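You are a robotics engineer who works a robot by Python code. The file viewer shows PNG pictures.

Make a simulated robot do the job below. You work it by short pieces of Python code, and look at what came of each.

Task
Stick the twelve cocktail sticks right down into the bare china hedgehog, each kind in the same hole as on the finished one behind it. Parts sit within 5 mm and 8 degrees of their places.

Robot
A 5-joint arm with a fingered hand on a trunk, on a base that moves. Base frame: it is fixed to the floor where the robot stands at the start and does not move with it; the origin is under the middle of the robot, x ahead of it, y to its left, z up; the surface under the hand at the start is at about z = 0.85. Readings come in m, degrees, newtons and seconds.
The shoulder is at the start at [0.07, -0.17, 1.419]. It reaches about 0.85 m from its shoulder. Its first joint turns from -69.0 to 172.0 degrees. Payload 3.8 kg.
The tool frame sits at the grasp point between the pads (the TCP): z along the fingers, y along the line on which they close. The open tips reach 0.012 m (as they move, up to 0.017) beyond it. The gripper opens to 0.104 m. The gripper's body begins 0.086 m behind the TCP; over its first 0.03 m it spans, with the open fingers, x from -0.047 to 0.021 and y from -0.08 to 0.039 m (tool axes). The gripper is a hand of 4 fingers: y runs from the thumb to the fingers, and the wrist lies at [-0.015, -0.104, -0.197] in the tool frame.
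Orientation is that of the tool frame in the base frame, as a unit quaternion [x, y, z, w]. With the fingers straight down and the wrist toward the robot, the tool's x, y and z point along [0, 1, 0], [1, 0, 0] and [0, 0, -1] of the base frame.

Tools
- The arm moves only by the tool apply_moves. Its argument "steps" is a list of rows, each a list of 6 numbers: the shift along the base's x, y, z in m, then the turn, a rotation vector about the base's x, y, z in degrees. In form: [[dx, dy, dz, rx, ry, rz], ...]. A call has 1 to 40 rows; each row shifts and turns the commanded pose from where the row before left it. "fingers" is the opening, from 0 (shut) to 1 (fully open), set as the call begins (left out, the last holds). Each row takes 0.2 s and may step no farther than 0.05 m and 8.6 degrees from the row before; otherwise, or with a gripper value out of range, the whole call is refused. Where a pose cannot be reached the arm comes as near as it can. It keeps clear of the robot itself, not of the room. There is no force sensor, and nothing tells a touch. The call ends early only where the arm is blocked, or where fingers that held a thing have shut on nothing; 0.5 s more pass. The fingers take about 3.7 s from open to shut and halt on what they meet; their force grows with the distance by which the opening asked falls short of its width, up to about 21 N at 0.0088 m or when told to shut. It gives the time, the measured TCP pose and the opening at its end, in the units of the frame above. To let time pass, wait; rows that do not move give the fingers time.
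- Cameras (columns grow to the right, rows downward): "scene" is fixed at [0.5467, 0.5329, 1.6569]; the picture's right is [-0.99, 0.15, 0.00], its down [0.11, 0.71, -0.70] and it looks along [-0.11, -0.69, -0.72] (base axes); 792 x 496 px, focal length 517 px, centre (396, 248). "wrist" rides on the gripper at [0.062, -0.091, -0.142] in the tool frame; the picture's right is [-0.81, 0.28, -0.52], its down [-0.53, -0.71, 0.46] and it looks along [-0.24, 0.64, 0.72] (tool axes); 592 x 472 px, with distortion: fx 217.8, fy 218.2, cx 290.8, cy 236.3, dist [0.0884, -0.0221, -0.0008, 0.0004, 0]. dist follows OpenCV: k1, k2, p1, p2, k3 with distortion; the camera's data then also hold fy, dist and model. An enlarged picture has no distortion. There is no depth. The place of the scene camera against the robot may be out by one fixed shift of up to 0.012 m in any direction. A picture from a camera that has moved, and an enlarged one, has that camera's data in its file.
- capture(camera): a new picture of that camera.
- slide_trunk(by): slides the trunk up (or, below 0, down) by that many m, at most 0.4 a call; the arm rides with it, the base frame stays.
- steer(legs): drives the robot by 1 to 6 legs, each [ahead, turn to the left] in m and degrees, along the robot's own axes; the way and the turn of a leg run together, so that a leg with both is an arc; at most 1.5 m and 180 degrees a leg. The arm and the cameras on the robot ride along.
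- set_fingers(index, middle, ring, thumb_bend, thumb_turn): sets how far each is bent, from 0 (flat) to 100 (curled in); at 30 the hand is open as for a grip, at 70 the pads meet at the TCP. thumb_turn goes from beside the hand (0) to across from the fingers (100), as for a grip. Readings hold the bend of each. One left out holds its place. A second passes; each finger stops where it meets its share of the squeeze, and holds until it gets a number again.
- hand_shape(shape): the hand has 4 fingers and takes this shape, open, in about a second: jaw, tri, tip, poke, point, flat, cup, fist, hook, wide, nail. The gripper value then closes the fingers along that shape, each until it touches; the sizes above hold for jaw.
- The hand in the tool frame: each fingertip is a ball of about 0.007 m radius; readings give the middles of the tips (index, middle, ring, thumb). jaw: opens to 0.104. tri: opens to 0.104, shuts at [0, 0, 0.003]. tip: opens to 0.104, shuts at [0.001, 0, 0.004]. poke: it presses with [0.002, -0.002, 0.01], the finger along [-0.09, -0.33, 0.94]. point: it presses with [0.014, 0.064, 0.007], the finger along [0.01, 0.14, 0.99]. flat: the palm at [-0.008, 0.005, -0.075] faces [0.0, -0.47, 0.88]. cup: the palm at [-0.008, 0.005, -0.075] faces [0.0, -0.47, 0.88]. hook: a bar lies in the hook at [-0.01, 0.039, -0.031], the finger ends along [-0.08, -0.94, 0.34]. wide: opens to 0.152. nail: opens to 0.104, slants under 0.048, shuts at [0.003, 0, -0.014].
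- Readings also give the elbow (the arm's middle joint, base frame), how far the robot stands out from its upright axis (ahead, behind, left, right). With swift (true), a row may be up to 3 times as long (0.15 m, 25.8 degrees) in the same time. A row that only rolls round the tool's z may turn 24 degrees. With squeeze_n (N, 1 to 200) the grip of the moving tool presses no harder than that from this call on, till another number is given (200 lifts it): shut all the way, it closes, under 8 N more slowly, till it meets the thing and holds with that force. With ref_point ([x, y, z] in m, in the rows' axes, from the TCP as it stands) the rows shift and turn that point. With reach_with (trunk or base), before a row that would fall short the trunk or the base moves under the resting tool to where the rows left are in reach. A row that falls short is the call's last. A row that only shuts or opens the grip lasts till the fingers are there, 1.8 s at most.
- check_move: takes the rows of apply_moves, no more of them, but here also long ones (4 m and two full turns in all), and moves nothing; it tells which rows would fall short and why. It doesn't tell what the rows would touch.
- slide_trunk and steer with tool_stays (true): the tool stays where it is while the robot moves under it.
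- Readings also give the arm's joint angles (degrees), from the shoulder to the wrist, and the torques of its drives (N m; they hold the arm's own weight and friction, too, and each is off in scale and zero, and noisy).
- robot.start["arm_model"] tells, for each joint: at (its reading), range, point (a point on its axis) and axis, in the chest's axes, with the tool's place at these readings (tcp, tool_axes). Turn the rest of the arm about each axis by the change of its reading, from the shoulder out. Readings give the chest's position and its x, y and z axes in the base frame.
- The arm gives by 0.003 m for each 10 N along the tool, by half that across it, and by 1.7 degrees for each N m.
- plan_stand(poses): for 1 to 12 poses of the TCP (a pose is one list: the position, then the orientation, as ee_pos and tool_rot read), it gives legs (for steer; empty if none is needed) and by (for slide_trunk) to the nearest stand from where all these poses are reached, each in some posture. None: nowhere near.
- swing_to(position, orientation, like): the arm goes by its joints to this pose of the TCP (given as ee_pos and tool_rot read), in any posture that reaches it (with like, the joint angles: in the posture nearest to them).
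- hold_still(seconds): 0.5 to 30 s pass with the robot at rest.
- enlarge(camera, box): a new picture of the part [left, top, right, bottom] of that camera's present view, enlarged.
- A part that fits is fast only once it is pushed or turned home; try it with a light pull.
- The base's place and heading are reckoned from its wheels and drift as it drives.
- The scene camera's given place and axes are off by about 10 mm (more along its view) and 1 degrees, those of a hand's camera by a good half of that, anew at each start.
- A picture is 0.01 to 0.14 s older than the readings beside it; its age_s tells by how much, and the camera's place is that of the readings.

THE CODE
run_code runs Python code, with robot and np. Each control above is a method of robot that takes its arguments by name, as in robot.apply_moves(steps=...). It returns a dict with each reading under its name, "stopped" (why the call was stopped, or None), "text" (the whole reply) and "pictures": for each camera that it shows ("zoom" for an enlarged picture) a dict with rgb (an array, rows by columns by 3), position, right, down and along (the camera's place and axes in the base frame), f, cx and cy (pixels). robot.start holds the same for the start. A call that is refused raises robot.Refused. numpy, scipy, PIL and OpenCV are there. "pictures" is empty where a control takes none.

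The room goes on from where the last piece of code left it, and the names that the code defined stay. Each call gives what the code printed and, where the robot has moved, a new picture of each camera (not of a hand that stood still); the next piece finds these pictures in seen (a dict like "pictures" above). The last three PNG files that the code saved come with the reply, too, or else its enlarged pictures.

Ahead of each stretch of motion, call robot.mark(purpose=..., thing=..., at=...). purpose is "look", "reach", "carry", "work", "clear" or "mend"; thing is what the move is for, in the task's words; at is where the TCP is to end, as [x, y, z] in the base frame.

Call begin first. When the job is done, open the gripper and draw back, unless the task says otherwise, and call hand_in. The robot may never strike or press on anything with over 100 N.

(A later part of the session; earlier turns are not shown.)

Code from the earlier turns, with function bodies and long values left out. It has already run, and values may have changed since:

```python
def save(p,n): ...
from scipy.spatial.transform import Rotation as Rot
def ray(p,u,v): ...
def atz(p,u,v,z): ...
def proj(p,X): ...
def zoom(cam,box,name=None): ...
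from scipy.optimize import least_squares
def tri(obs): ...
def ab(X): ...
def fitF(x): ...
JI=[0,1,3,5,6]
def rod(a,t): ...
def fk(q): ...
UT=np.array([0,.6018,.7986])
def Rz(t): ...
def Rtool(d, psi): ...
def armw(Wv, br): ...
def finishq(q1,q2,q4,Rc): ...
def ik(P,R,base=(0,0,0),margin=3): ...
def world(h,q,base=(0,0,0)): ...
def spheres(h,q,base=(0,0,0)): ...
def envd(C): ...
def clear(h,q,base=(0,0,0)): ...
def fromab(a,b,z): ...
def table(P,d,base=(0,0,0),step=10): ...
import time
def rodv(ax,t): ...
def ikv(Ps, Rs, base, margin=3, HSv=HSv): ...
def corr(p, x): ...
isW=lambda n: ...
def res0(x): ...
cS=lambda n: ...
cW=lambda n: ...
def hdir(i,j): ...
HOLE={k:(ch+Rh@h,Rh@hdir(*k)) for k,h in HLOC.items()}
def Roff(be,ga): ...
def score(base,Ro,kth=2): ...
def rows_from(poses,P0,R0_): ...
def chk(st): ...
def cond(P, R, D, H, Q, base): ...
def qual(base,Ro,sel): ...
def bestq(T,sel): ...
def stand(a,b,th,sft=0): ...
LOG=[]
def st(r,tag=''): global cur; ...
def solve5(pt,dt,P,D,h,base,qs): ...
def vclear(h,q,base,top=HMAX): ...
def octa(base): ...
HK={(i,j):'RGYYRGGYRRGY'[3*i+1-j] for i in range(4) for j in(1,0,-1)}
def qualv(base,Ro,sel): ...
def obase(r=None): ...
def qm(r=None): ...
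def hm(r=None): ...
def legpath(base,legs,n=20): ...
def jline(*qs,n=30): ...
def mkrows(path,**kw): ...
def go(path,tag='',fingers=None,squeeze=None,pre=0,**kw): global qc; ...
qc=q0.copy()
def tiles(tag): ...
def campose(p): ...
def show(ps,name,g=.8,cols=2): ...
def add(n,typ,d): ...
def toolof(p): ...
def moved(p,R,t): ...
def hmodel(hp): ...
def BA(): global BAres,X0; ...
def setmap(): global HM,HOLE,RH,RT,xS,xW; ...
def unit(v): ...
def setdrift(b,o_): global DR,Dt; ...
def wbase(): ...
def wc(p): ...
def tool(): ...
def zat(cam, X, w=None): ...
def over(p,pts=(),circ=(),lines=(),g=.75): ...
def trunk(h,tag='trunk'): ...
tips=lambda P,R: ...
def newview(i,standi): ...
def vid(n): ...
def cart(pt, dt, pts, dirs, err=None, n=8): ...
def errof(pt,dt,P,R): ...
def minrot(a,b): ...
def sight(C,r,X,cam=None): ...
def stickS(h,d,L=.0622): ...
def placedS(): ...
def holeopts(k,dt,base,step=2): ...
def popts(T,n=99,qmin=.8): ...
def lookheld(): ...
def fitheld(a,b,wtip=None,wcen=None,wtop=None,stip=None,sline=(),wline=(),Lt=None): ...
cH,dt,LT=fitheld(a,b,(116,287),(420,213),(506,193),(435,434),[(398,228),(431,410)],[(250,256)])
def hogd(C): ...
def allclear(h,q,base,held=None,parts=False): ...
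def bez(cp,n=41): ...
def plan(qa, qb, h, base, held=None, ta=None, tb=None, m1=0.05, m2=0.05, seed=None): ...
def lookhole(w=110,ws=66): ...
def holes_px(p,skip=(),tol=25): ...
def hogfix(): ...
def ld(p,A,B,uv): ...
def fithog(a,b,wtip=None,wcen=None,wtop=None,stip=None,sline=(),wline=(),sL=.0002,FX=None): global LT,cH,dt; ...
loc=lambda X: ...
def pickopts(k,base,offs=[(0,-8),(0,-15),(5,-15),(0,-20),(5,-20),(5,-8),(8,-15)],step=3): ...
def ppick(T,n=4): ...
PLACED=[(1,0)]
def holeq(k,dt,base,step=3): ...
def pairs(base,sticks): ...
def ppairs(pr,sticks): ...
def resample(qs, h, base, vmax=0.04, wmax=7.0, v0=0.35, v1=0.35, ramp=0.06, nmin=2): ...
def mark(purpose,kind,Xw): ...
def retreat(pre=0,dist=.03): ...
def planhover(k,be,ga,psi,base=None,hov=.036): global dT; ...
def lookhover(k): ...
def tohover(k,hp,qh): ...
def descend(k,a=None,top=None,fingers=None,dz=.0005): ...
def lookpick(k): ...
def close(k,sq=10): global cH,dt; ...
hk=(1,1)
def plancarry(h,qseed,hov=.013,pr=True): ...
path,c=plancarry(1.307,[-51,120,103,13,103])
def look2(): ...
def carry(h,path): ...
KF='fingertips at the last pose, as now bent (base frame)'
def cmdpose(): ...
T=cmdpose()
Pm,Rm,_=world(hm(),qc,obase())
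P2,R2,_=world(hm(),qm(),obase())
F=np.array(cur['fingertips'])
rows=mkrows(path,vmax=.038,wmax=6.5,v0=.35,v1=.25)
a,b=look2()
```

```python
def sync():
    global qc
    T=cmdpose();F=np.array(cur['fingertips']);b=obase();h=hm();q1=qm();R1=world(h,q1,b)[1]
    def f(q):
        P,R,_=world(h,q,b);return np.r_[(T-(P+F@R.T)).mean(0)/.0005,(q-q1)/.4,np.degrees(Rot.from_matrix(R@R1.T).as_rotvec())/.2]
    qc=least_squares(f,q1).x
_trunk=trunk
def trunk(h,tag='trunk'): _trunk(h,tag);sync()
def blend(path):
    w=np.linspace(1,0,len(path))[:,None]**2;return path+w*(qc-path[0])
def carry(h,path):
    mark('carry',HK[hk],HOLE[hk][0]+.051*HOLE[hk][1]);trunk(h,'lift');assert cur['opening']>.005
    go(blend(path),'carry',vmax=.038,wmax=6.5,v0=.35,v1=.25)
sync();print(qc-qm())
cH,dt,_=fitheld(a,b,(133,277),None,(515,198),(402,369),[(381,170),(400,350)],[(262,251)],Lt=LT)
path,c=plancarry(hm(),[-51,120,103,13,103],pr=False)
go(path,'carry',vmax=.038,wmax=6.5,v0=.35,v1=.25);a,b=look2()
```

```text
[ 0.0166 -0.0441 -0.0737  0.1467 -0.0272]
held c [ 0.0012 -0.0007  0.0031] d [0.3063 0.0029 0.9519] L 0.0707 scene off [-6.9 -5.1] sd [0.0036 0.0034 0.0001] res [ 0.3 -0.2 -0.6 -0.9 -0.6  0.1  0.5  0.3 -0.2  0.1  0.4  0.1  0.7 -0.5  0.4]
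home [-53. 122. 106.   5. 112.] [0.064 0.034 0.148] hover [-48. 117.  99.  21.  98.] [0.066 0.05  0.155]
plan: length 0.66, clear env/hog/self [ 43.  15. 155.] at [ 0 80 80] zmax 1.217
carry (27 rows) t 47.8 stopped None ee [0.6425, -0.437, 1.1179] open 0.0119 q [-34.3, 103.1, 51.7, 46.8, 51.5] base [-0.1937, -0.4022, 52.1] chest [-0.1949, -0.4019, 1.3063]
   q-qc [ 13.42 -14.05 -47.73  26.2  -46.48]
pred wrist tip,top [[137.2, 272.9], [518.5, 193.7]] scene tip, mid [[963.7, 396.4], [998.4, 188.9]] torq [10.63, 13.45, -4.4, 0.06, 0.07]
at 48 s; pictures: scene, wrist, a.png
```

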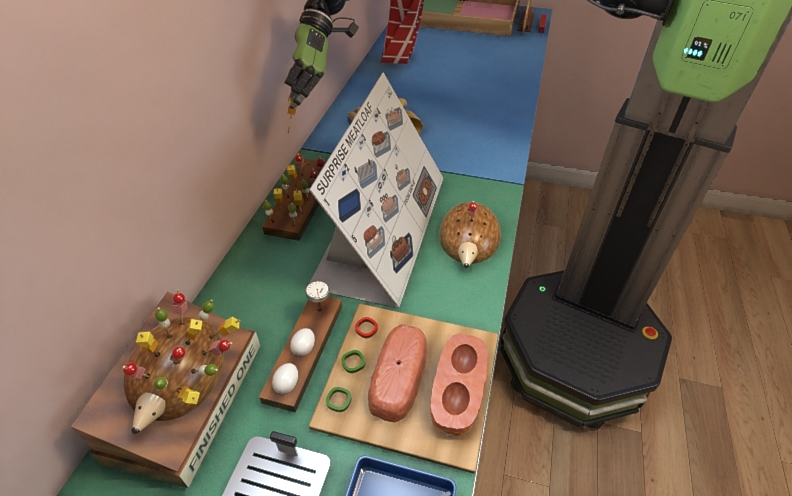

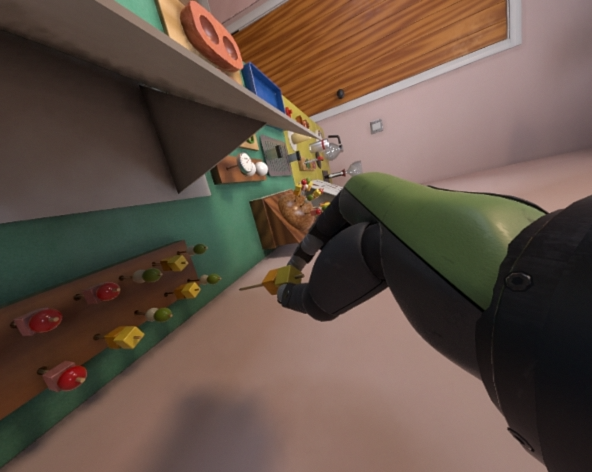

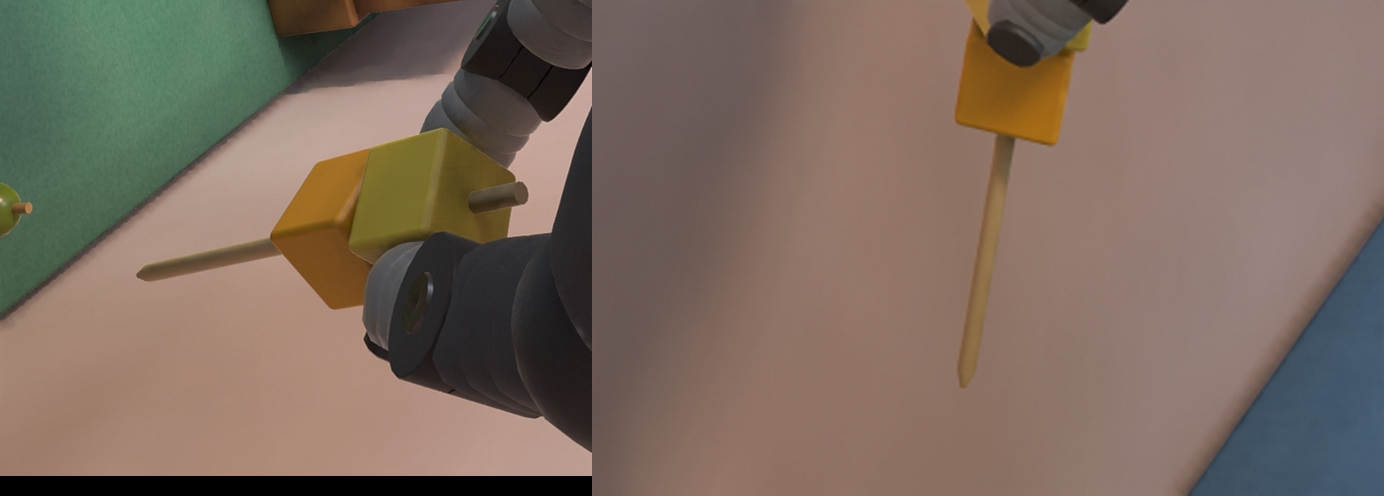

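```python
print(cur['text'][:900]);print(resample(path,hm(),obase(),vmax=.038,wmax=6.5,v0=.35,v1=.25).round(0)[:14])
```

```text
clock: 47.8
ee_pos: [0.6425, -0.437, 1.1179]
tool_rot: [-0.043, 0.95, 0.068, 0.303]
opening: 0.0119
shape: tip
bend: [65.0, 100.0, 100.0, 65.0, 100.0]
fingertips: [[0.001, 0.0123, 0.0043], [-0.008, -0.0016, -0.0599], [-0.0253, -0.0035, -0.0664], [-0.0005, -0.0143, 0.0037]]
joint angles: [-34.3, 103.1, 0.0, 51.7, 0.0, 46.8, 51.5]
joint torques: [10.63, 13.45, -0.64, -4.4, -0.07, 0.06, 0.07]
elbow: [0.2814, -0.6011, 1.3495]
out of reach, approached as far as the arm can: row 9 (row 9: the arm can't take that pose from this posture; short by 0.01 m and 3.0 degrees)
joints allow a turn about the tool's z of: [0.0, 0.0]
trunk travel left (down, up): [-0.76, 0.18]
robot x, y, heading: [-0.1937, -0.4022, 52.1]
stands out: [0.514, 0.272, 0.309, 0.745]
chest position: [-0.1949, -0.4019, 1.3063]
chest axes: [[0.6176, 0.7865, -0.0004], [-0.7865, 0.6176, 0.0003], [0.0004, 0.0001, 1.0]]
[[-50. 103.  39.  49.  72.]
 [-50. 103.  39.  49.  70.]
 [-50. 104.  40.  49.  68.]
 [-51. 105.  41.  49.  65.]
 [-50. 106.  43.  48.  61.]
 [-48. 107.  45.  48.  56.]
 [-44. 107.  48.  48.  52.]
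 [-37. 104.  50.  48.  51.]
 [-32. 102.  52.  47.  52.]
 [-26.  99.  54.  47.  53.]
 [-22.  97.  56.  47.  55.]
 [-17.  95.  58.  47.  58.]
 [-13.  92.  60.  47.  61.]
 [ -9.  90.  63.  46.  65.]]
at 48 s; pictures: none, as the robot has not moved
```

```python
def offman(P,R,qs,w=.2):
    b=obase();h=hm()
    def f(q):
        p,Rq,_=world(h,q,b);return np.r_[p-P,w*Rot.from_matrix(Rq@R.T).as_rotvec()]*1000
    r=least_squares(f,qs,method='lm');return r.fun,r.x
def nullv(q,w=.2):
    b=obase();p,R,pts,ax=fk(q);J=np.array([np.r_[Rz(b[2])@np.cross(ax[i],p-pts[i]),w*Rz(b[2])@ax[i]] for i in range(5)]).T;U,sv,_=np.linalg.svd(J);return U[:,5],sv[-1]
pts=np.vstack([path[0],resample(path,hm(),obase(),vmax=.038,wmax=6.5,v0=.35,v1=.25)])
for i in range(5,14):
    (Pa,Ra,_),(Pb,Rb,_)=world(hm(),pts[i-1],obase()),world(hm(),pts[i],obase());Rm=Rot.from_rotvec(Rot.from_matrix(Rb@Ra.T).as_rotvec()/2).as_matrix()@Ra
    print(i,np.linalg.norm(offman((Pa+Pb)/2,Rm,pts[i])[0]).round(2),nullv(pts[i])[0].round(2),round(nullv(pts[i])[1],3))
(Pa,Ra,_),(Pb,Rb,_)=world(hm(),pts[8],obase()),world(hm(),pts[9],obase());P2,R2,_=world(hm(),qm(),obase());print('row 9',Pb-Pa,'done',P2-Pa,np.degrees(Rot.from_matrix(Rb@Ra.T).as_rotvec()),np.degrees(Rot.from_matrix(R2@Ra.T).as_rotvec()))
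T=cmdpose();F=np.array(cur['fingertips']);print((T-(P2+F@R2.T)).mean(0))
nv=nullv(qm())[0]
for e in np.arange(-4,4.1,1):
    print(e,chk([[*map(float,nv[:3]*e/1000),*map(float,np.degrees(nv[3:]*e/1000/.2))]])[:120])
```

```text
5 0.04 [ 0.7  -0.03 -0.23  0.29  0.51  0.33] 0.11
6 0.13 [ 0.71  0.01 -0.23  0.29  0.49  0.34] 0.109
7 0.23 [ 0.71  0.04 -0.22  0.28  0.47  0.38] 0.112
8 0.08 [ 0.72  0.08 -0.21  0.24  0.43  0.44] 0.117
9 0.01 [ 0.72  0.1  -0.19  0.21  0.4   0.48] 0.122
10 0.04 [ 0.72  0.12 -0.17  0.17  0.36  0.52] 0.128
11 0.05 [ 0.72  0.15 -0.15  0.13  0.33  0.55] 0.132
12 0.05 [ 0.72  0.17 -0.13  0.09  0.29  0.58] 0.131
13 0.04 [ 0.72  0.2  -0.11  0.06  0.25  0.61] 0.129
row 9 [-0.0031  0.0147  0.0169] done [-0.0002  0.0085  0.0093] [ 6.2809 -0.3763 -0.1203] [ 3.2547 -0.5272 -0.3768]
[-0.0036 -0.001   0.0004]
-4.0 would fall short: row 1 (row 1: the arm can't take that pose from this posture; short by 0.004 m and 1.0 degrees; no cle
-3.0 would fall short: row 1 (row 1: the arm can't take that pose from this posture; short by 0.003 m and 0.0 degrees; no cle
-2.0 every row is in reach
-1.0 every row is in reach
0.0 every row is in reach
1.0 every row is in reach
2.0 every row is in reach
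3.0 every row is in reach
4.0 every row is in reach
at 48 s; pictures: scene, wrist
```

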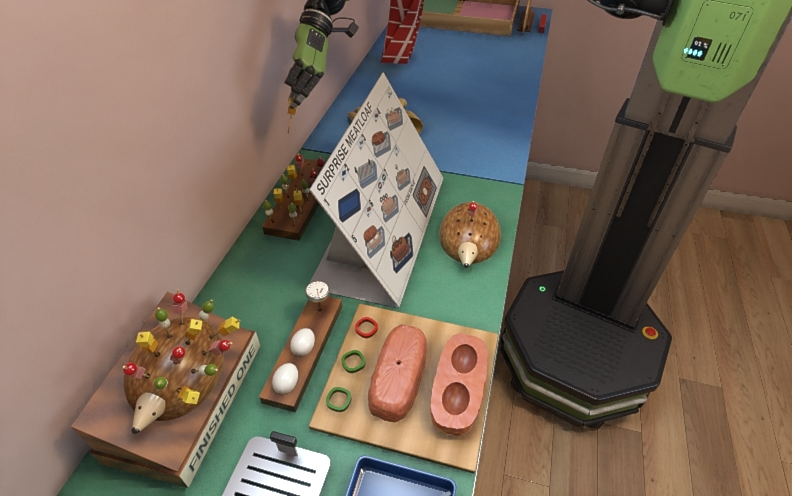

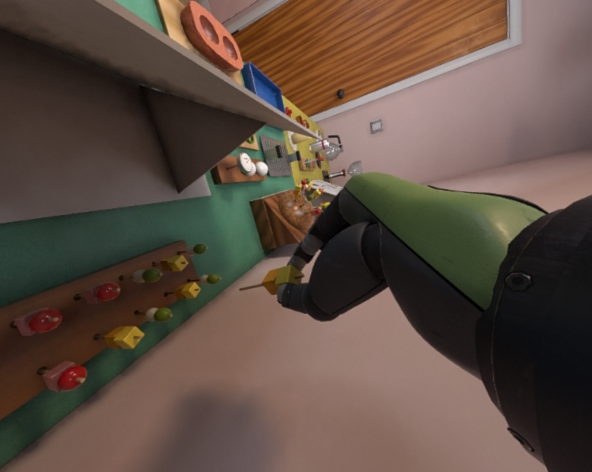

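```python
def shiftp(q,e,P0R0=None):
    P,R,_=world(hm(),q,obase());nv=nullv(q)[0];nv=nv*np.sign(nv[3:]@np.cross(Rz(obase()[2])@fk(q)[3][3],R@UT));return P+nv[:3]*e/1000,Rot.from_rotvec(nv[3:]*e/200).as_matrix()@R,nv
ok=lambda rows:chk(rows).startswith('every')
def centre(prev,q,e0,P0,R0_):
    # prev: poses so far; returns the middle and half width of the band at q
    base_=prev+[shiftp(q,e0)[:2]];ends=[]
    if not ok(rows_from(base_,P0,R0_)):return None
    for sg in(1,-1):
        lo,hi=0,16
        for _ in range(6):
            m=(lo+hi)/2
            if ok(rows_from(base_+[shiftp(q,e0+sg*m)[:2]],P0,R0_)):lo=m
            else:hi=m
        ends.append(e0+sg*(lo+hi)/2)
    return (ends[0]+ends[1])/2,(ends[0]-ends[1])/2
qc=qm();P0,R0_,_=world(hm(),qc,obase());t0=time.time();c0=centre([],qc,0,P0,R0_);print(c0,time.time()-t0)
Pt,Rt=toolof(robot.capture(camera='wrist')['pictures']['wrist']);print(Pt-P0,np.degrees(Rot.from_matrix(Rt@R0_.T).as_rotvec()),cur['ee_pos']-P0)
CAL=[(qc,c0[0])]
for qe in([-48,117,99,21,98],[-7,18,116,-77,-5],[-55,100,40,60,100],[20,60,40,-30,20]):
    pts=resample(jline(qc,np.array(qe,float)),hm(),obase(),v0=1,v1=1);prev=[shiftp(qc,c0[0])[:2]];e=c0[0];o_=[]
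    for i,q in enumerate(pts):
        if i%3==2 and time.time()-t0<200:
            c=centre(prev,q,e,P0,R0_)
            if c is None:o_.append('fail');break
            e=c[0];o_.append((round(c[0],1),round(c[1],1)));CAL.append((q,e))
        prev.append(shiftp(q,e)[:2])
    print(qe,o_,time.time()-t0)
```

```text
(-0.875, 3.5) 2.198827028274536
[-0.0008  0.0001 -0.0003] [ 0.1357  0.0875 -0.0571] [-0.0002 -0.0004 -0.0002]
[-48, 117, 99, 21, 98] [(-2.2, 3.5), (-1.5, 3.4), (-1.2, 3.4)] 11.053385972976685
[-7, 18, 116, -77, -5] ['fail'] 11.20900011062622
[-55, 100, 40, 60, 100] [(-2.0, 3.5), (-1.6, 3.8), (-1.6, 3.9)] 17.058367013931274
[20, 60, 40, -30, 20] ['fail'] 17.276239156723022
at 48 s; pictures: scene, wrist
```

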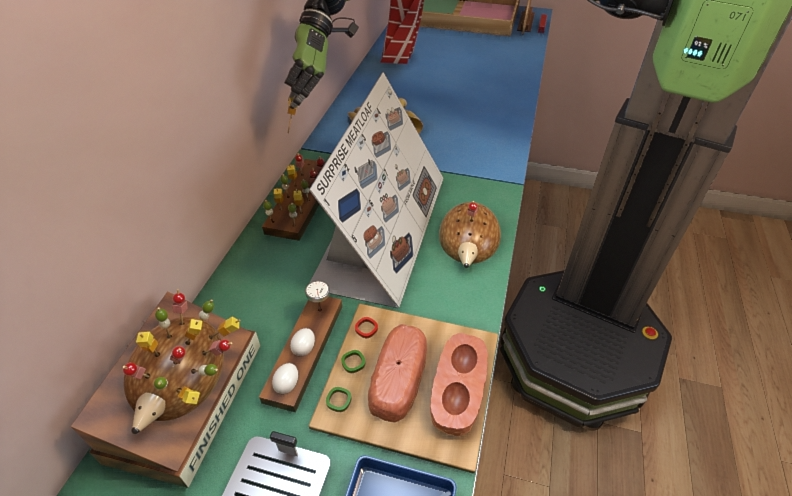

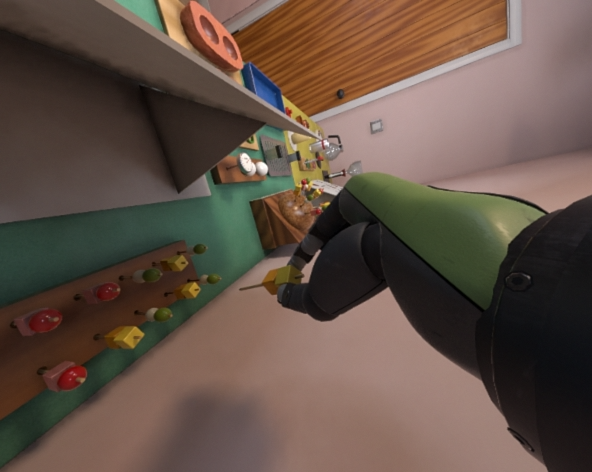

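```python
def mkrows(path,step=3,**kw):
    pts=resample(path,hm(),obase(),**kw);P0,R0_,_=world(hm(),path[0],obase());n=len(pts);idx=sorted(set([min(1,n-1)]+list(range(1,n,step))+[n-1]));I=[];E=[]
    for i in idx:
        c=None
        for de in(0,-1,1,-2,2,-3,3,-4,4):
            e0=(E[-1] if E else 0)+de;es=np.interp(np.arange(i),I+[i],E+[e0]);c=centre([shiftp(q,e)[:2] for q,e in zip(pts[:i],es)],pts[i],e0,P0,R0_)
            if c is not None:break
        if c is None: raise RuntimeError('no band at row %d of %d %s: %s'%(i,n,pts[i].round(0),chk(rows_from([shiftp(q,e)[:2] for q,e in zip(pts[:i+1],np.interp(np.arange(i+1),I or [0],E or [0]))],P0,R0_))))
        I.append(i);E.append(c[0])
    print('   band',np.round(E,1));return rows_from([shiftp(q,e)[:2] for q,e in zip(pts,np.interp(np.arange(n),I,E))],P0,R0_)
def go(path,tag='',fingers=None,squeeze=None,pre=0,**kw):
    global qc
    rows=[[0.]*6]*pre+mkrows(path,**kw);assert len(rows)<=40,len(rows);c=chk(rows)
    if not c.startswith('every'): raise RuntimeError('NOT RUN '+c)
    a={}
    if fingers is not None:a['fingers']=fingers
    if squeeze is not None:a['squeeze_n']=squeeze
    r=st(robot.apply_moves(steps=rows,**a),tag+' (%d rows)'%len(rows));qc=np.array(path[-1]);print('   q-qc',(qm()-qc).round(2))
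    if r['stopped'] or 'out of reach' in r['text'] or np.abs(qm()-qc).max()>4: qc=qm();raise RuntimeError(str(r['stopped'])+r['text'])
def st(r,tag=''):
    global cur
    cur=r;LOG.append((tag,{k:v for k,v in r.items() if k not in('pictures',)}))
    print(tag,'t',r.get('clock'),r['stopped'] or '','open',r.get('opening'),'q',[r['joint angles'][i] for i in JI],'h',r['chest position'][2]);return r
def sync():
    global qc
    qc=qm()
plan.__defaults__=(None,None,None,.042,.045,None)
sync();path,c=plancarry(hm(),[-51,120,103,13,103])
assert c[0]>.03
go(path,'carry',vmax=.038,wmax=6.5,v0=.45,v1=.25);a,b=look2()
```

```text
home [-53. 122. 106.   5. 111.] [0.064 0.034 0.148] hover [-48. 117.  99.  21.  98.] [0.065 0.05  0.155]
plan: length 0.50, clear env/hog/self [ 42.  15. 155.] at [25 80 80] zmax 1.217
   [-34. 103.  52.  47.  52.] [ 0.7595 -0.1648  1.1181] -0.95
   [-19.  98.  56.  54.  68.] [ 0.7046 -0.1294  1.1859] -0.87
   [-13.  98.  61.  56.  77.] [ 0.658  -0.1075  1.2159] -0.81
   [-15. 100.  67.  54.  81.] [ 0.6177 -0.0908  1.2086] -0.82
   [-21. 103.  74.  50.  84.] [ 0.578  -0.0791  1.1709] -0.86
   [-29. 108.  82.  43.  86.] [ 0.5361 -0.0777  1.1144] -0.9
   [-38. 112.  89.  35.  90.] [ 0.4936 -0.0892  1.0546] -0.9
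   [-44. 115.  95.  28.  94.] [ 0.4575 -0.1072  1.0068] -0.89
   [-48. 117.  99.  21.  98.] [ 0.4381 -0.1182  0.9804] -0.88
   band [-1.6 -2.4 -1.5 -1.9 -0.9 -1.2 -1.6]
carry (18 rows) t 49.5  open 0.0119 q [-17.3, 98.3, 56.7, 55.6, 70.0] h 1.3063
   q-qc [ 30.41 -18.75 -42.61  34.78 -27.76]
Traceback (most recent call last):
  File "code58", line 31, in <module>
    go(path,'carry',vmax=.038,wmax=6.5,v0=.45,v1=.25);a,b=look2()
    ~~^^^^^^^^^^^^^^^^^^^^^^^^^^^^^^^^^^^^^^^^^^^^^^^
  File "code58", line 20, in go
    if r['stopped'] or 'out of reach' in r['text'] or np.abs(qm()-qc).max()>4: qc=qm();raise RuntimeError(str(r['stopped'])+r['text'])
                                                                                       ^^^^^^^^^^^^^^^^^^^^^^^^^^^^^^^^^^^^^^^^^^^^^^^
RuntimeError: Noneclock: 49.5
ee_pos: [0.5959, -0.3757, 1.196]
tool_rot: [0.015, 0.947, 0.265, 0.182]
opening: 0.0119
shape: tip
bend: [65.0, 100.0, 100.0, 65.0, 100.0]
fingertips: [[0.001, 0.0123, 0.0043], [-0.008, -0.0016, -0.0599], [-0.0253, -0.0035, -0.0664], [-0.0005, -0.0143, 0.0037]]
joint angles: [-17.3, 98.3, 0.0, 56.7, 0.0, 55.6, 70.0]
joint torques: [9.18, 15.37, -0.49, -2.2, 0.0, 0.09, 0.06]
elbow: [0.2699, -0.6258, 1.3453]
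out of reach, approached as far as the arm can: row 6 (row 6: the arm can't take that pose from this posture; short by 0.011 m and 2.0 degrees)
joints allow a turn about the tool's z of: [0.0, 0.0]
trunk travel left (down, up): [-0.76, 0.18]
robot x, y, heading: [-0.1937, -0.4022, 52.1]
stands out: [0.53, 0.272, 0.309, 0.737]
chest position: [-0.1949, -0.4024, 1.3063]
chest axes: [[0.6176, 0.7865, 0.0], [-0.7865, 0.6176, 0.0005], [0.0004, -0.0003, 1.0]]
at 50 s; pictures: scene, wrist
```

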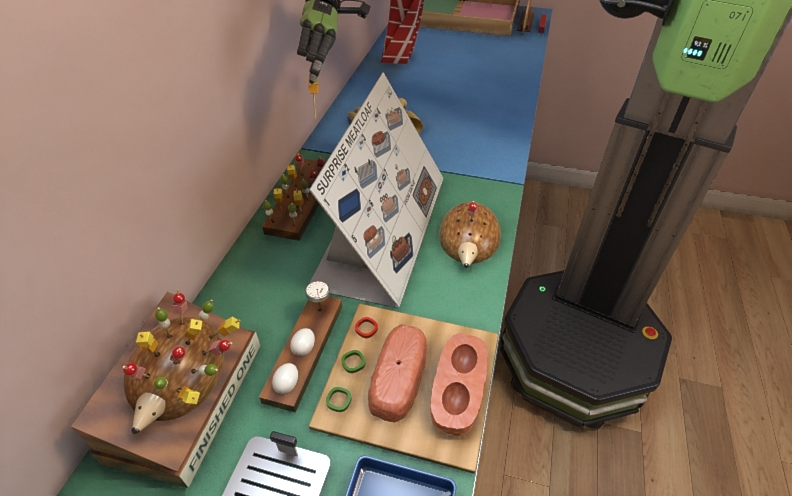

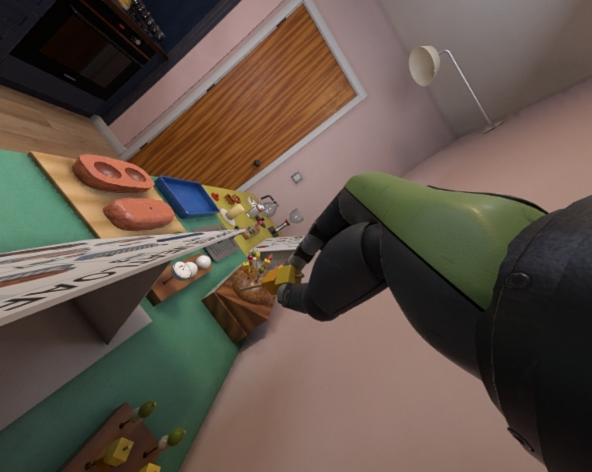

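```python
kw=dict(vmax=.038,wmax=6.5,v0=.45,v1=.25);pts=np.vstack([path[0],resample(path,hm(),obase(),**kw)]);P2,R2,_=world(hm(),qm(),obase())
(Pa,Ra,_),(Pb,Rb,_)=world(hm(),pts[5],obase()),world(hm(),pts[6],obase());print('row 6',Pb-Pa,'done',P2-Pa,np.degrees(Rot.from_matrix(Rb@Ra.T).as_rotvec()),np.degrees(Rot.from_matrix(R2@Ra.T).as_rotvec()),pts[5],pts[6])
T=cmdpose();F=np.array(cur['fingertips']);print('cmd-fk',(T-(P2+F@R2.T)),shiftp(qm(),0)[2])
Pt,Rt=toolof(robot.capture(camera='wrist')['pictures']['wrist']);print('cam-fk',Pt-P2,cur['ee_pos']-P2)
import re
def fails(rows):
    c=chk(rows);return '-' if c.startswith('every') else re.search(r'row ([\d, ]+)',c).group(1)+re.search(r'short by [^;]*',c).group(0)[9:]
sync();p2=blend(path[11:]);
for sc in(1,.5):
    pts=resample(p2,hm(),obase(),vmax=.038*sc,wmax=6.5*sc,v0=.45,v1=.25);print(sc,len(pts))
    for e in np.arange(-5,5.1,1):print('  ',e,fails(rows_from([shiftp(q,e)[:2] for q in pts],P2,R2)))
```

```text
row 6 [-0.0151  0.0176  0.0185] done [-0.0126  0.0128  0.0137] [4.8091 3.7119 1.5921] [3.1225 2.7148 1.7667] [-19.6645  98.6053  55.4496  53.6855  66.8048] [-16.0418  97.7594  57.4313  55.2952  71.3785]
cmd-fk [[ 0.0033 -0.001  -0.0009]
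 [ 0.0038 -0.0006 -0.002 ]
 [ 0.0034 -0.0008 -0.0018]
 [ 0.0027 -0.0006 -0.0006]] [-0.6877 -0.1588  0.0857 -0.1058 -0.3235 -0.6153]
cam-fk [-0.0014  0.0005 -0.0004] [ 0.0002 -0.0012  0.0006]
1 13
   -5.0 1, 9, 13 0.011 m and 3.0 degrees
   -4.0 1, 9, 11 0.007 m and 2.0 degrees
   -3.0 1, 9, 11 0.007 m and 2.0 degrees
   -2.0 1 0.007 m and 2.0 degrees
   -1.0 2 0.011 m and 2.0 degrees
   0.0 8, 11, 13 0.012 m and 2.0 degrees
   1.0 -
   2.0 -
   3.0 -
   4.0 1 0.009 m and 1.0 degrees
   5.0 1 0.01 m and 1.0 degrees
0.5 26
   -5.0 1 0.005 m and 2.0 degrees
   -4.0 1 0.005 m and 2.0 degrees
   -3.0 1 0.004 m and 1.0 degrees
   -2.0 1 0.003 m and 1.0 degrees
   -1.0 3 0.01 m and 2.0 degrees
   0.0 8, 16, 19, 21, 24 0.009 m and 1.0 degrees
   1.0 -
   2.0 -
   3.0 -
   4.0 1 0.006 m and 1.0 degrees
   5.0 1 0.007 m and 1.0 degrees
at 50 s; pictures: scene, wrist
```

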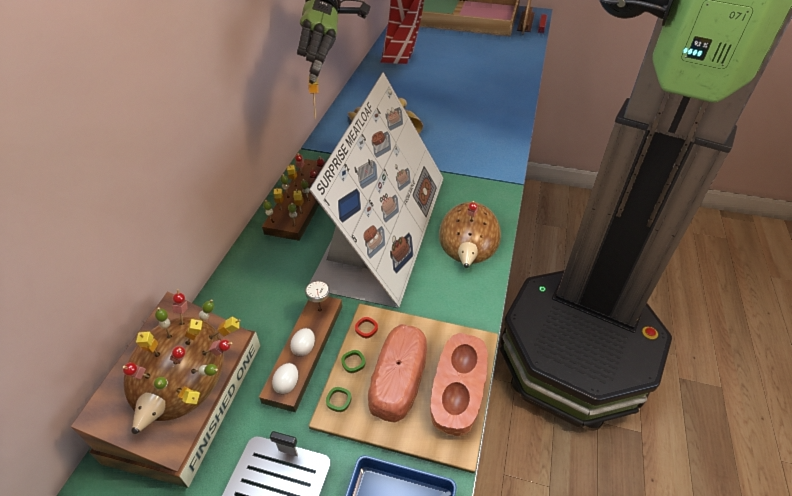

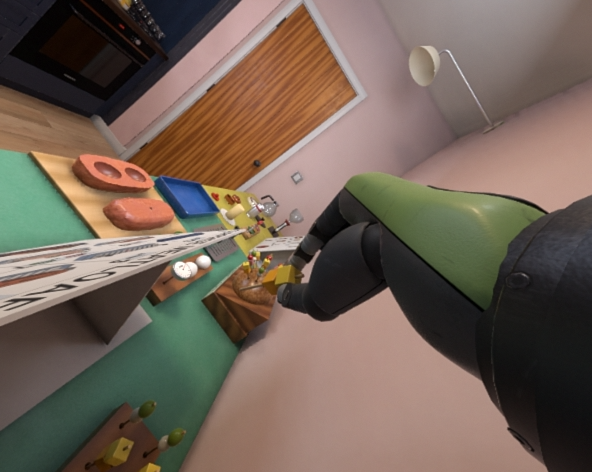

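```python
T0_=cmdpose();r=st(robot.apply_moves(steps=[[0.]*6]),'rest');T=cmdpose();P2,R2,_=world(hm(),qm(),obase());print('change',(T-T0_).mean(0),'cmd-fk',(T-(P2+F@R2.T)).mean(0))
sync();p2=blend(path[11:]);pts=resample(p2,hm(),obase(),vmax=.03,wmax=5,v0=.35,v1=.25)
for e in np.arange(-3,3.1,.5):print('  ',e,fails(rows_from([shiftp(q,e)[:2] for q in pts],P2,R2)))
```

```text
rest t 49.8  open 0.0119 q [-17.3, 98.3, 56.7, 55.6, 70.0] h 1.3063
change [0. 0. 0.] cmd-fk [ 0.0035 -0.0009 -0.0013]
   -3.0 1 0.005 m and 2.0 degrees
   -2.5 1 0.005 m and 2.0 degrees
   -2.0 1 0.004 m and 1.0 degrees
   -1.5 2 0.012 m and 3.0 degrees
   -1.0 3, 7, 10, 11, 12, 13, 14, 15, 16 0.019 m and 4.0 degrees
   -0.5 8, 12, 13, 15, 16 0.01 m and 1.0 degrees
   0.0 8, 12, 13, 15, 16 0.01 m and 1.0 degrees
   0.5 9, 12, 13, 15, 16 0.01 m and 1.0 degrees
   1.0 -
   1.5 -
   2.0 -
   2.5 -
   3.0 -
at 50 s; pictures: scene, wrist
```

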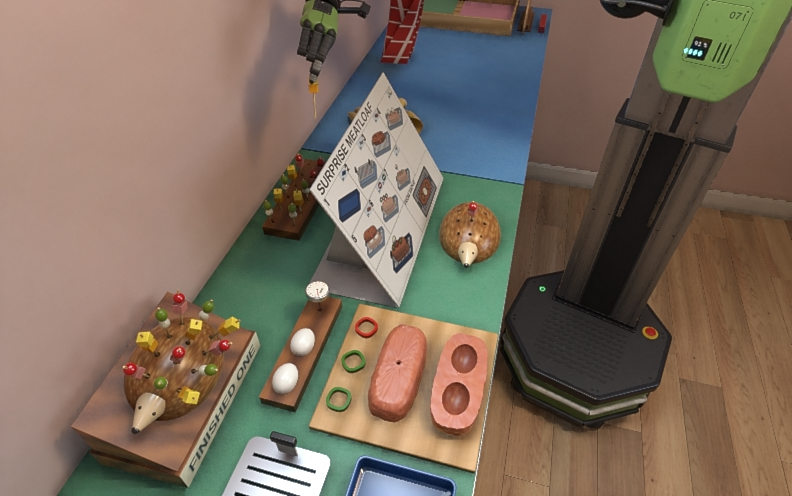

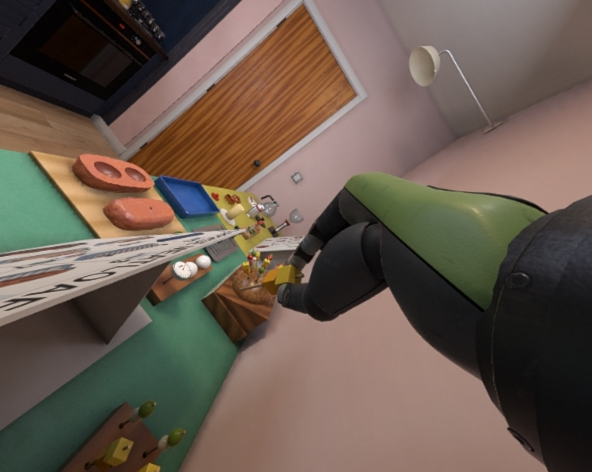

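```python
def bandes(pts,P0,R0_,step=3):
    n=len(pts);idx=sorted(set([min(1,n-1)]+list(range(1,n,step))+[n-1]));I=[];E=[]
    for i in idx:
        c=None
        for de in(0,-1,1,-2,2,-3,3,-4,4):
            e0=(E[-1] if E else 0)+de;es=np.interp(np.arange(i),I+[i],E+[e0]);c=centre([shiftp(q,e)[:2] for q,e in zip(pts[:i],es)],pts[i],e0,P0,R0_)
            if c is not None:break
        if c is None: raise RuntimeError('no band at row %d of %d %s: %s'%(i,n,pts[i].round(0),chk(rows_from([shiftp(q,e)[:2] for q,e in zip(pts[:i+1],np.interp(np.arange(i+1),I or [0],E or [0]))],P0,R0_))))
        I.append(i);E.append(c[0])
    print('   band',np.round(E,1));return np.interp(np.arange(n),I,E)
BIAS=.5;FAILED=True
def go(path,tag='',fingers=None,squeeze=None,pre=0,tries=3,**kw):
    global qc,FAILED
    pts=resample(path,hm(),obase(),**kw);P0,R0_,_=world(hm(),path[0],obase());es=bandes(pts,P0,R0_)
    off0=(cmdpose()-(P0+np.array(cur['fingertips'])@R0_.T)).mean(0)
    if FAILED: es=es-BIAS*1000*off0@shiftp(path[0],0)[2][:3]
    poses=[shiftp(q,e)[:2] for q,e in zip(pts,es)];rows=[[0.]*6]*pre+rows_from(poses,P0,R0_);assert len(rows)<=40,len(rows)
    if not FAILED:
        c=chk(rows)
        if not c.startswith('every'): raise RuntimeError('NOT RUN '+c)
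    a={}
    if fingers is not None:a['fingers']=fingers
    if squeeze is not None:a['squeeze_n']=squeeze
    r=st(robot.apply_moves(steps=rows,**a),tag+' (%d rows)'%len(rows));qc=np.array(path[-1]);FAILED='out of reach' in r['text']
    if r['stopped']: qc=qm();raise RuntimeError(str(r['stopped'])+r['text'])
    T=cmdpose();F=np.array(cur['fingertips']);P2,R2,_=world(hm(),qm(),obase())
    if FAILED:
        print('   ',re.search('out of reach.*',r['text']).group(0),'cmd-fk',((T-(P2+F@R2.T)).mean(0)*1000).round(1));sync();i=int(np.abs(np.array(path)-qc).sum(1).argmin())
        if tries==0 or np.abs(path[i]-qc).max()>3:raise RuntimeError('fell short')
        if i<len(path)-1: go(blend(np.array(path[i:])),tag,tries=tries-1,**kw)
        return
    print('   off before',(off0*1000).round(1),'after',((T-(poses[-1][0]+F@poses[-1][1].T)).mean(0)*1000).round(1),'cmd-fk',((T-(P2+F@R2.T)).mean(0)*1000).round(1),'q-qc',(qm()-qc).round(1))
go(p2,'carry',vmax=.03,wmax=5,v0=.35,v1=.28);a,b=look2()
```

```text
band [2.2 1.5 3.  2.1 2.4 1.5]
carry (17 rows) t 50.8  open 0.0119 q [-14.1, 97.7, 59.7, 56.1, 74.8] h 1.3063
    out of reach, approached as far as the arm can: row 3 (row 3: the arm can't take that pose from this posture; short by 0.01 m and 1.0 degrees) cmd-fk [ 3.1 -1.7 -0.3]
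   band [1.5 0.9 2.  1.1 1.1 0.9]
carry (16 rows) t 52.8  open 0.0119 q [-26.7, 106.4, 79.5, 45.1, 85.5] h 1.3061
    out of reach, approached as far as the arm can: row 8 (row 8: the arm can't take that pose from this posture; short by 0.02 m and 3.0 degrees) cmd-fk [ 1.2  0.7 -1.7]
   band [1.4 0.8 2.5 1.8]
carry (10 rows) t 55.5  open 0.0119 q [-47.9, 117.3, 99.3, 20.4, 97.9] h 1.3064
   off before [ 1.2  0.7 -1.7] after [ 1.1  0.8 -1.5] cmd-fk [-0.7 -1.1  0.4] q-qc [-0.2  0.3 -0.  -0.4  0.1]
pred wrist tip,top [[137.2, 272.9], [518.5, 193.7]] scene tip, mid [[1053.1, 350.6], [962.1, 207.4]] torq [14.47, 7.75, -1.66, 0.12, 0.07]
at 56 s; pictures: scene, wrist, a.png
```

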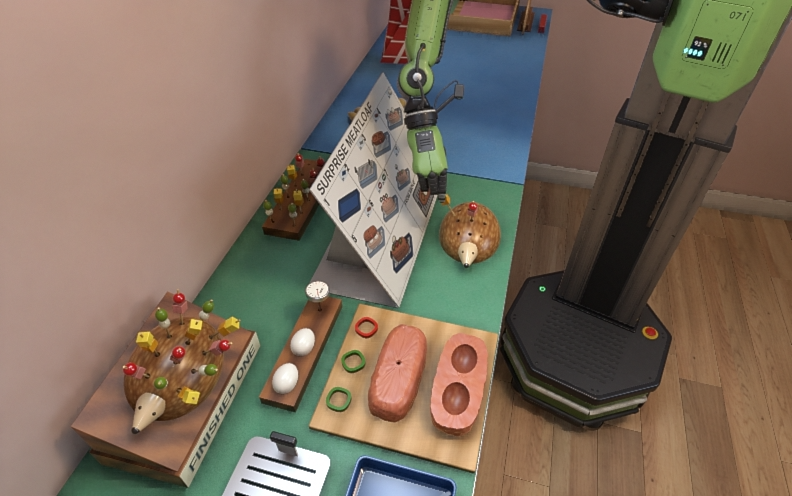

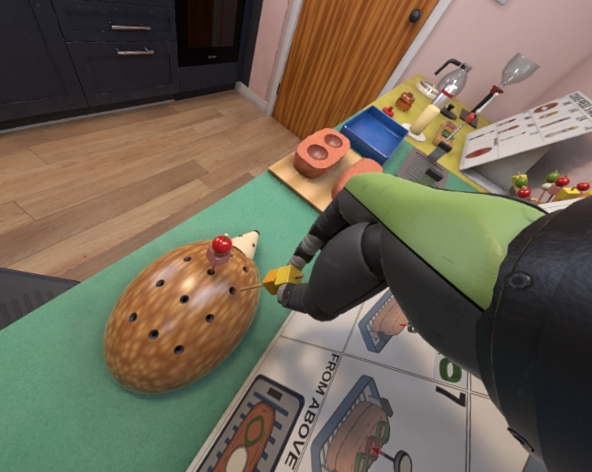

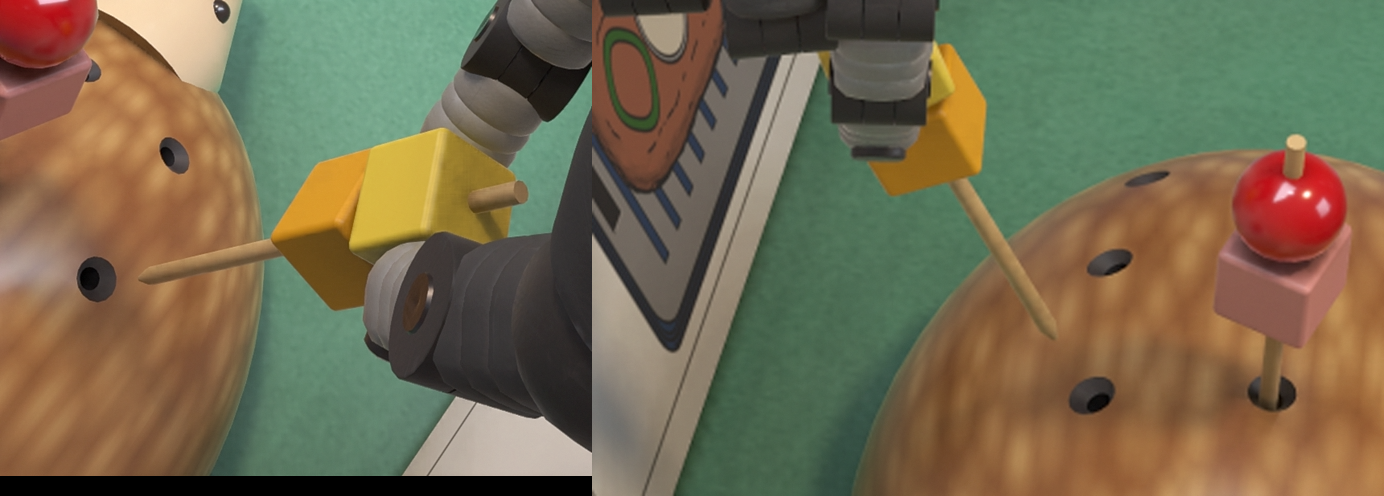

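```python
BIAS=0
def align(P,R,s_=.002):
    hh,hd=HOLE[hk];tipT=cH+LT*dt;err=errof(tipT,dt,P,R);s0=(P+R@tipT-hh)@hd
    path=cart(tipT,dt,[hh+(s_+.4*(s0-s_))*hd,hh+s_*hd],[-hd,-hd],err);assert min(clear(hm(),q,wbase())[0] for q in path)>.01
    go(path,'align',vmax=.005,wmax=2.5,v0=1,v1=1)
def insert(P,R,over_=.0012):
    hh,hd=HOLE[hk];tipT=cH+LT*dt;err=errof(tipT,dt,P,R);s0=(P+R@tipT-hh)@hd;mark('work',HK[hk],hh+.05*hd)
    path=cart(tipT,dt,[hh+(s0-.004)*hd,hh-(.0229+over_)*hd],[-hd,-hd],err);c=np.array([allclear(hm(),q,wbase(),None,1) for q in path]).min(0);print('clear',c.round(3));assert c[0]>.01 and c[1]>.002
    go(path,'insert',vmax=.0045,wmax=2.5,v0=.7,v1=.7,ramp=.005)
def estimate():
    FX=hogfix();P,R=toolof(moved(moved(robot.capture(camera='wrist')['pictures']['wrist'],DR,Dt),*FX));hh,hd=HOLE[hk];e=P+R@(cH+LT*dt)-hh
    print('est: tip over hole %.1f mm, lateral'%(e@hd*1000),((e-(e@hd)*hd)*1000).round(1),'angle %.1f'%np.degrees(np.arccos(-(R@dt)@hd)));return P,R,np.linalg.norm(e-(e@hd)*hd)
print({k_:(v-proj(b,HOLE[k_][0])[0]).round(1) for k_,v in holes_px(b,PLACED).items()})
P,R=fithog(a,b,(138,279),None,(520,192),(464,340),[(368,185),(450,315)],[(268,251)])
align(P,R);P,R,_=estimate();a,b=look2()
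```

```text
{(1, 1): array([0.1, 1. ]), (2, 1): array([-0. ,  0.3]), (3, 1): array([-0.3,  0.4])}
hogfix 8 holes [-0.8  0.1  0.7] [ 0.   -0.07  0.08] res 0.6
held c [ 0.0014 -0.0013  0.0021] d [ 0.2989 -0.007   0.9543] turned 0.7 L 0.0707 res [ 0.2 -0.5 -0.8  0.  -0.1 -0.1  0.  -0.9  0.1 -0.1  0.6 -0.5 -1.   0.3  1.1  1.4]
tip over hole 12.9 mm, lateral [ 0.3 -1.6 -0.2] angle 1.0
   band [-0.5 -1.1]
align (3 rows) t 56.5  open 0.0119 q [-49.3, 118.2, 101.3, 15.5, 103.1] h 1.3067
   off before [ 0.2 -1.1 -0.5] after [ 0.2 -1.  -0.6] cmd-fk [ 0.5 -0.  -0.3] q-qc [-0.3  0.2 -0.  -0.3  0.3]
hogfix 7 holes [-1.5 -0.2  0.1] [-0.01 -0.04  0.07] res 0.5
est: tip over hole 1.8 mm, lateral [-1.  -0.1  0.5] angle 0.3
pred wrist tip,top [[136.5, 275.8], [519.0, 189.7]] scene tip, mid [[1053.6, 349.6], [961.7, 208.2]] torq [13.29, 8.16, -1.84, 0.16, 0.1]
at 57 s; pictures: scene, wrist, a.png
```

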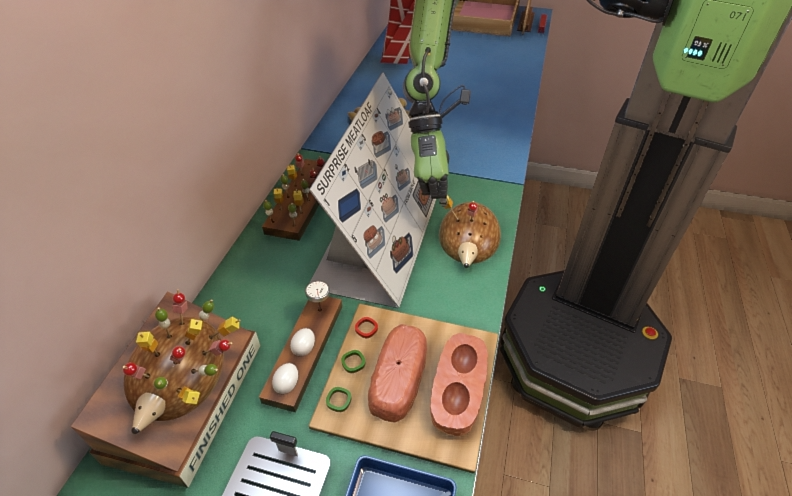

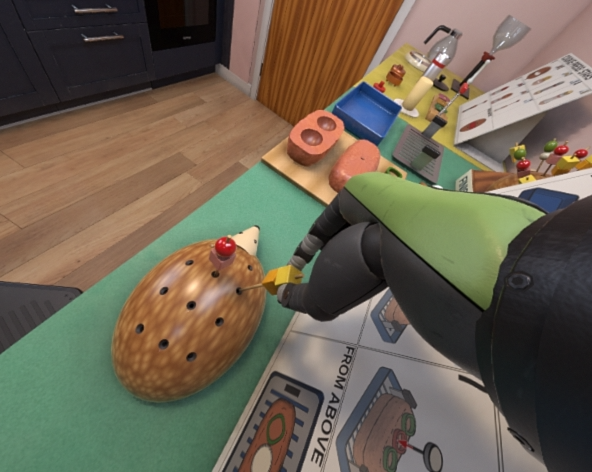

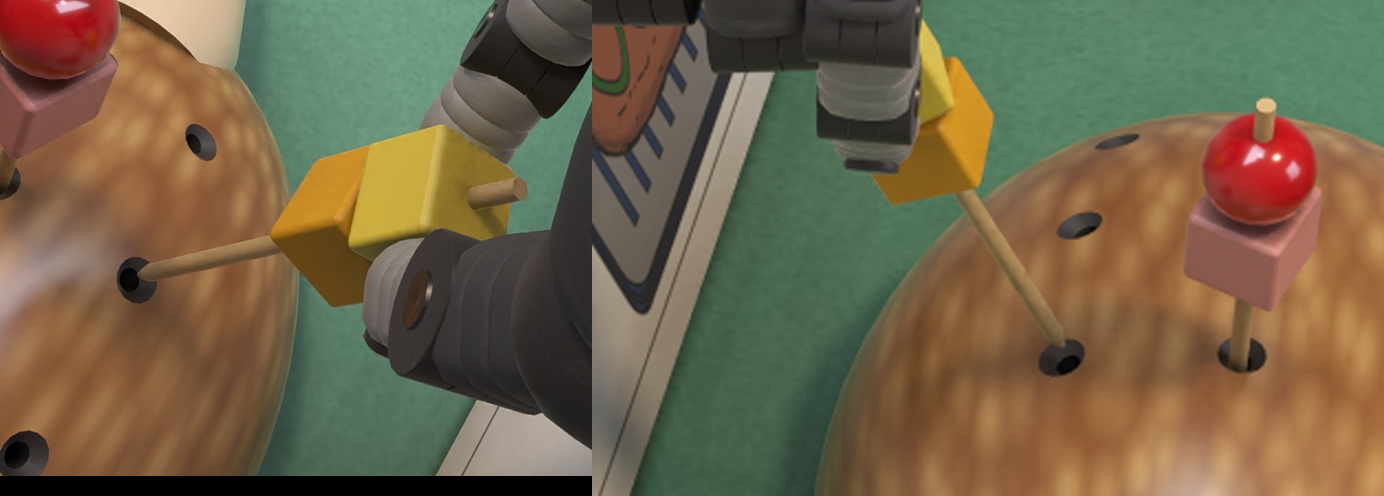

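```python
insert(P,R);P,R,_=estimate();a,b=look2()
```

```text
clear [0.062 0.034 0.147]
   band [ 0.6 -0.2  0.6]
insert (7 rows) t 58.3  open 0.012 q [-53.5, 122.9, 105.2, 4.7, 113.8] h 1.3087
   off before [ 0.6 -0.4 -1.5] after [ 0.8 -0.3 -1.7] cmd-fk [ 0.2 -1.  -2.6] q-qc [-0.3  0.6 -0.4  0.3  0.5]
hogfix 6 holes [-2.  -0.4  0.4] [ 0.02 -0.05  0.17] res 0.5
est: tip over hole -23.3 mm, lateral [ 0.  -0.1 -0. ] angle 0.3
pred wrist tip,top [[136.5, 275.8], [519.0, 189.7]] scene tip, mid [[1052.2, 345.9], [963.1, 209.5]] torq [11.83, 6.82, -0.11, 0.2, 0.11]
at 58 s; pictures: scene, wrist, a.png
```

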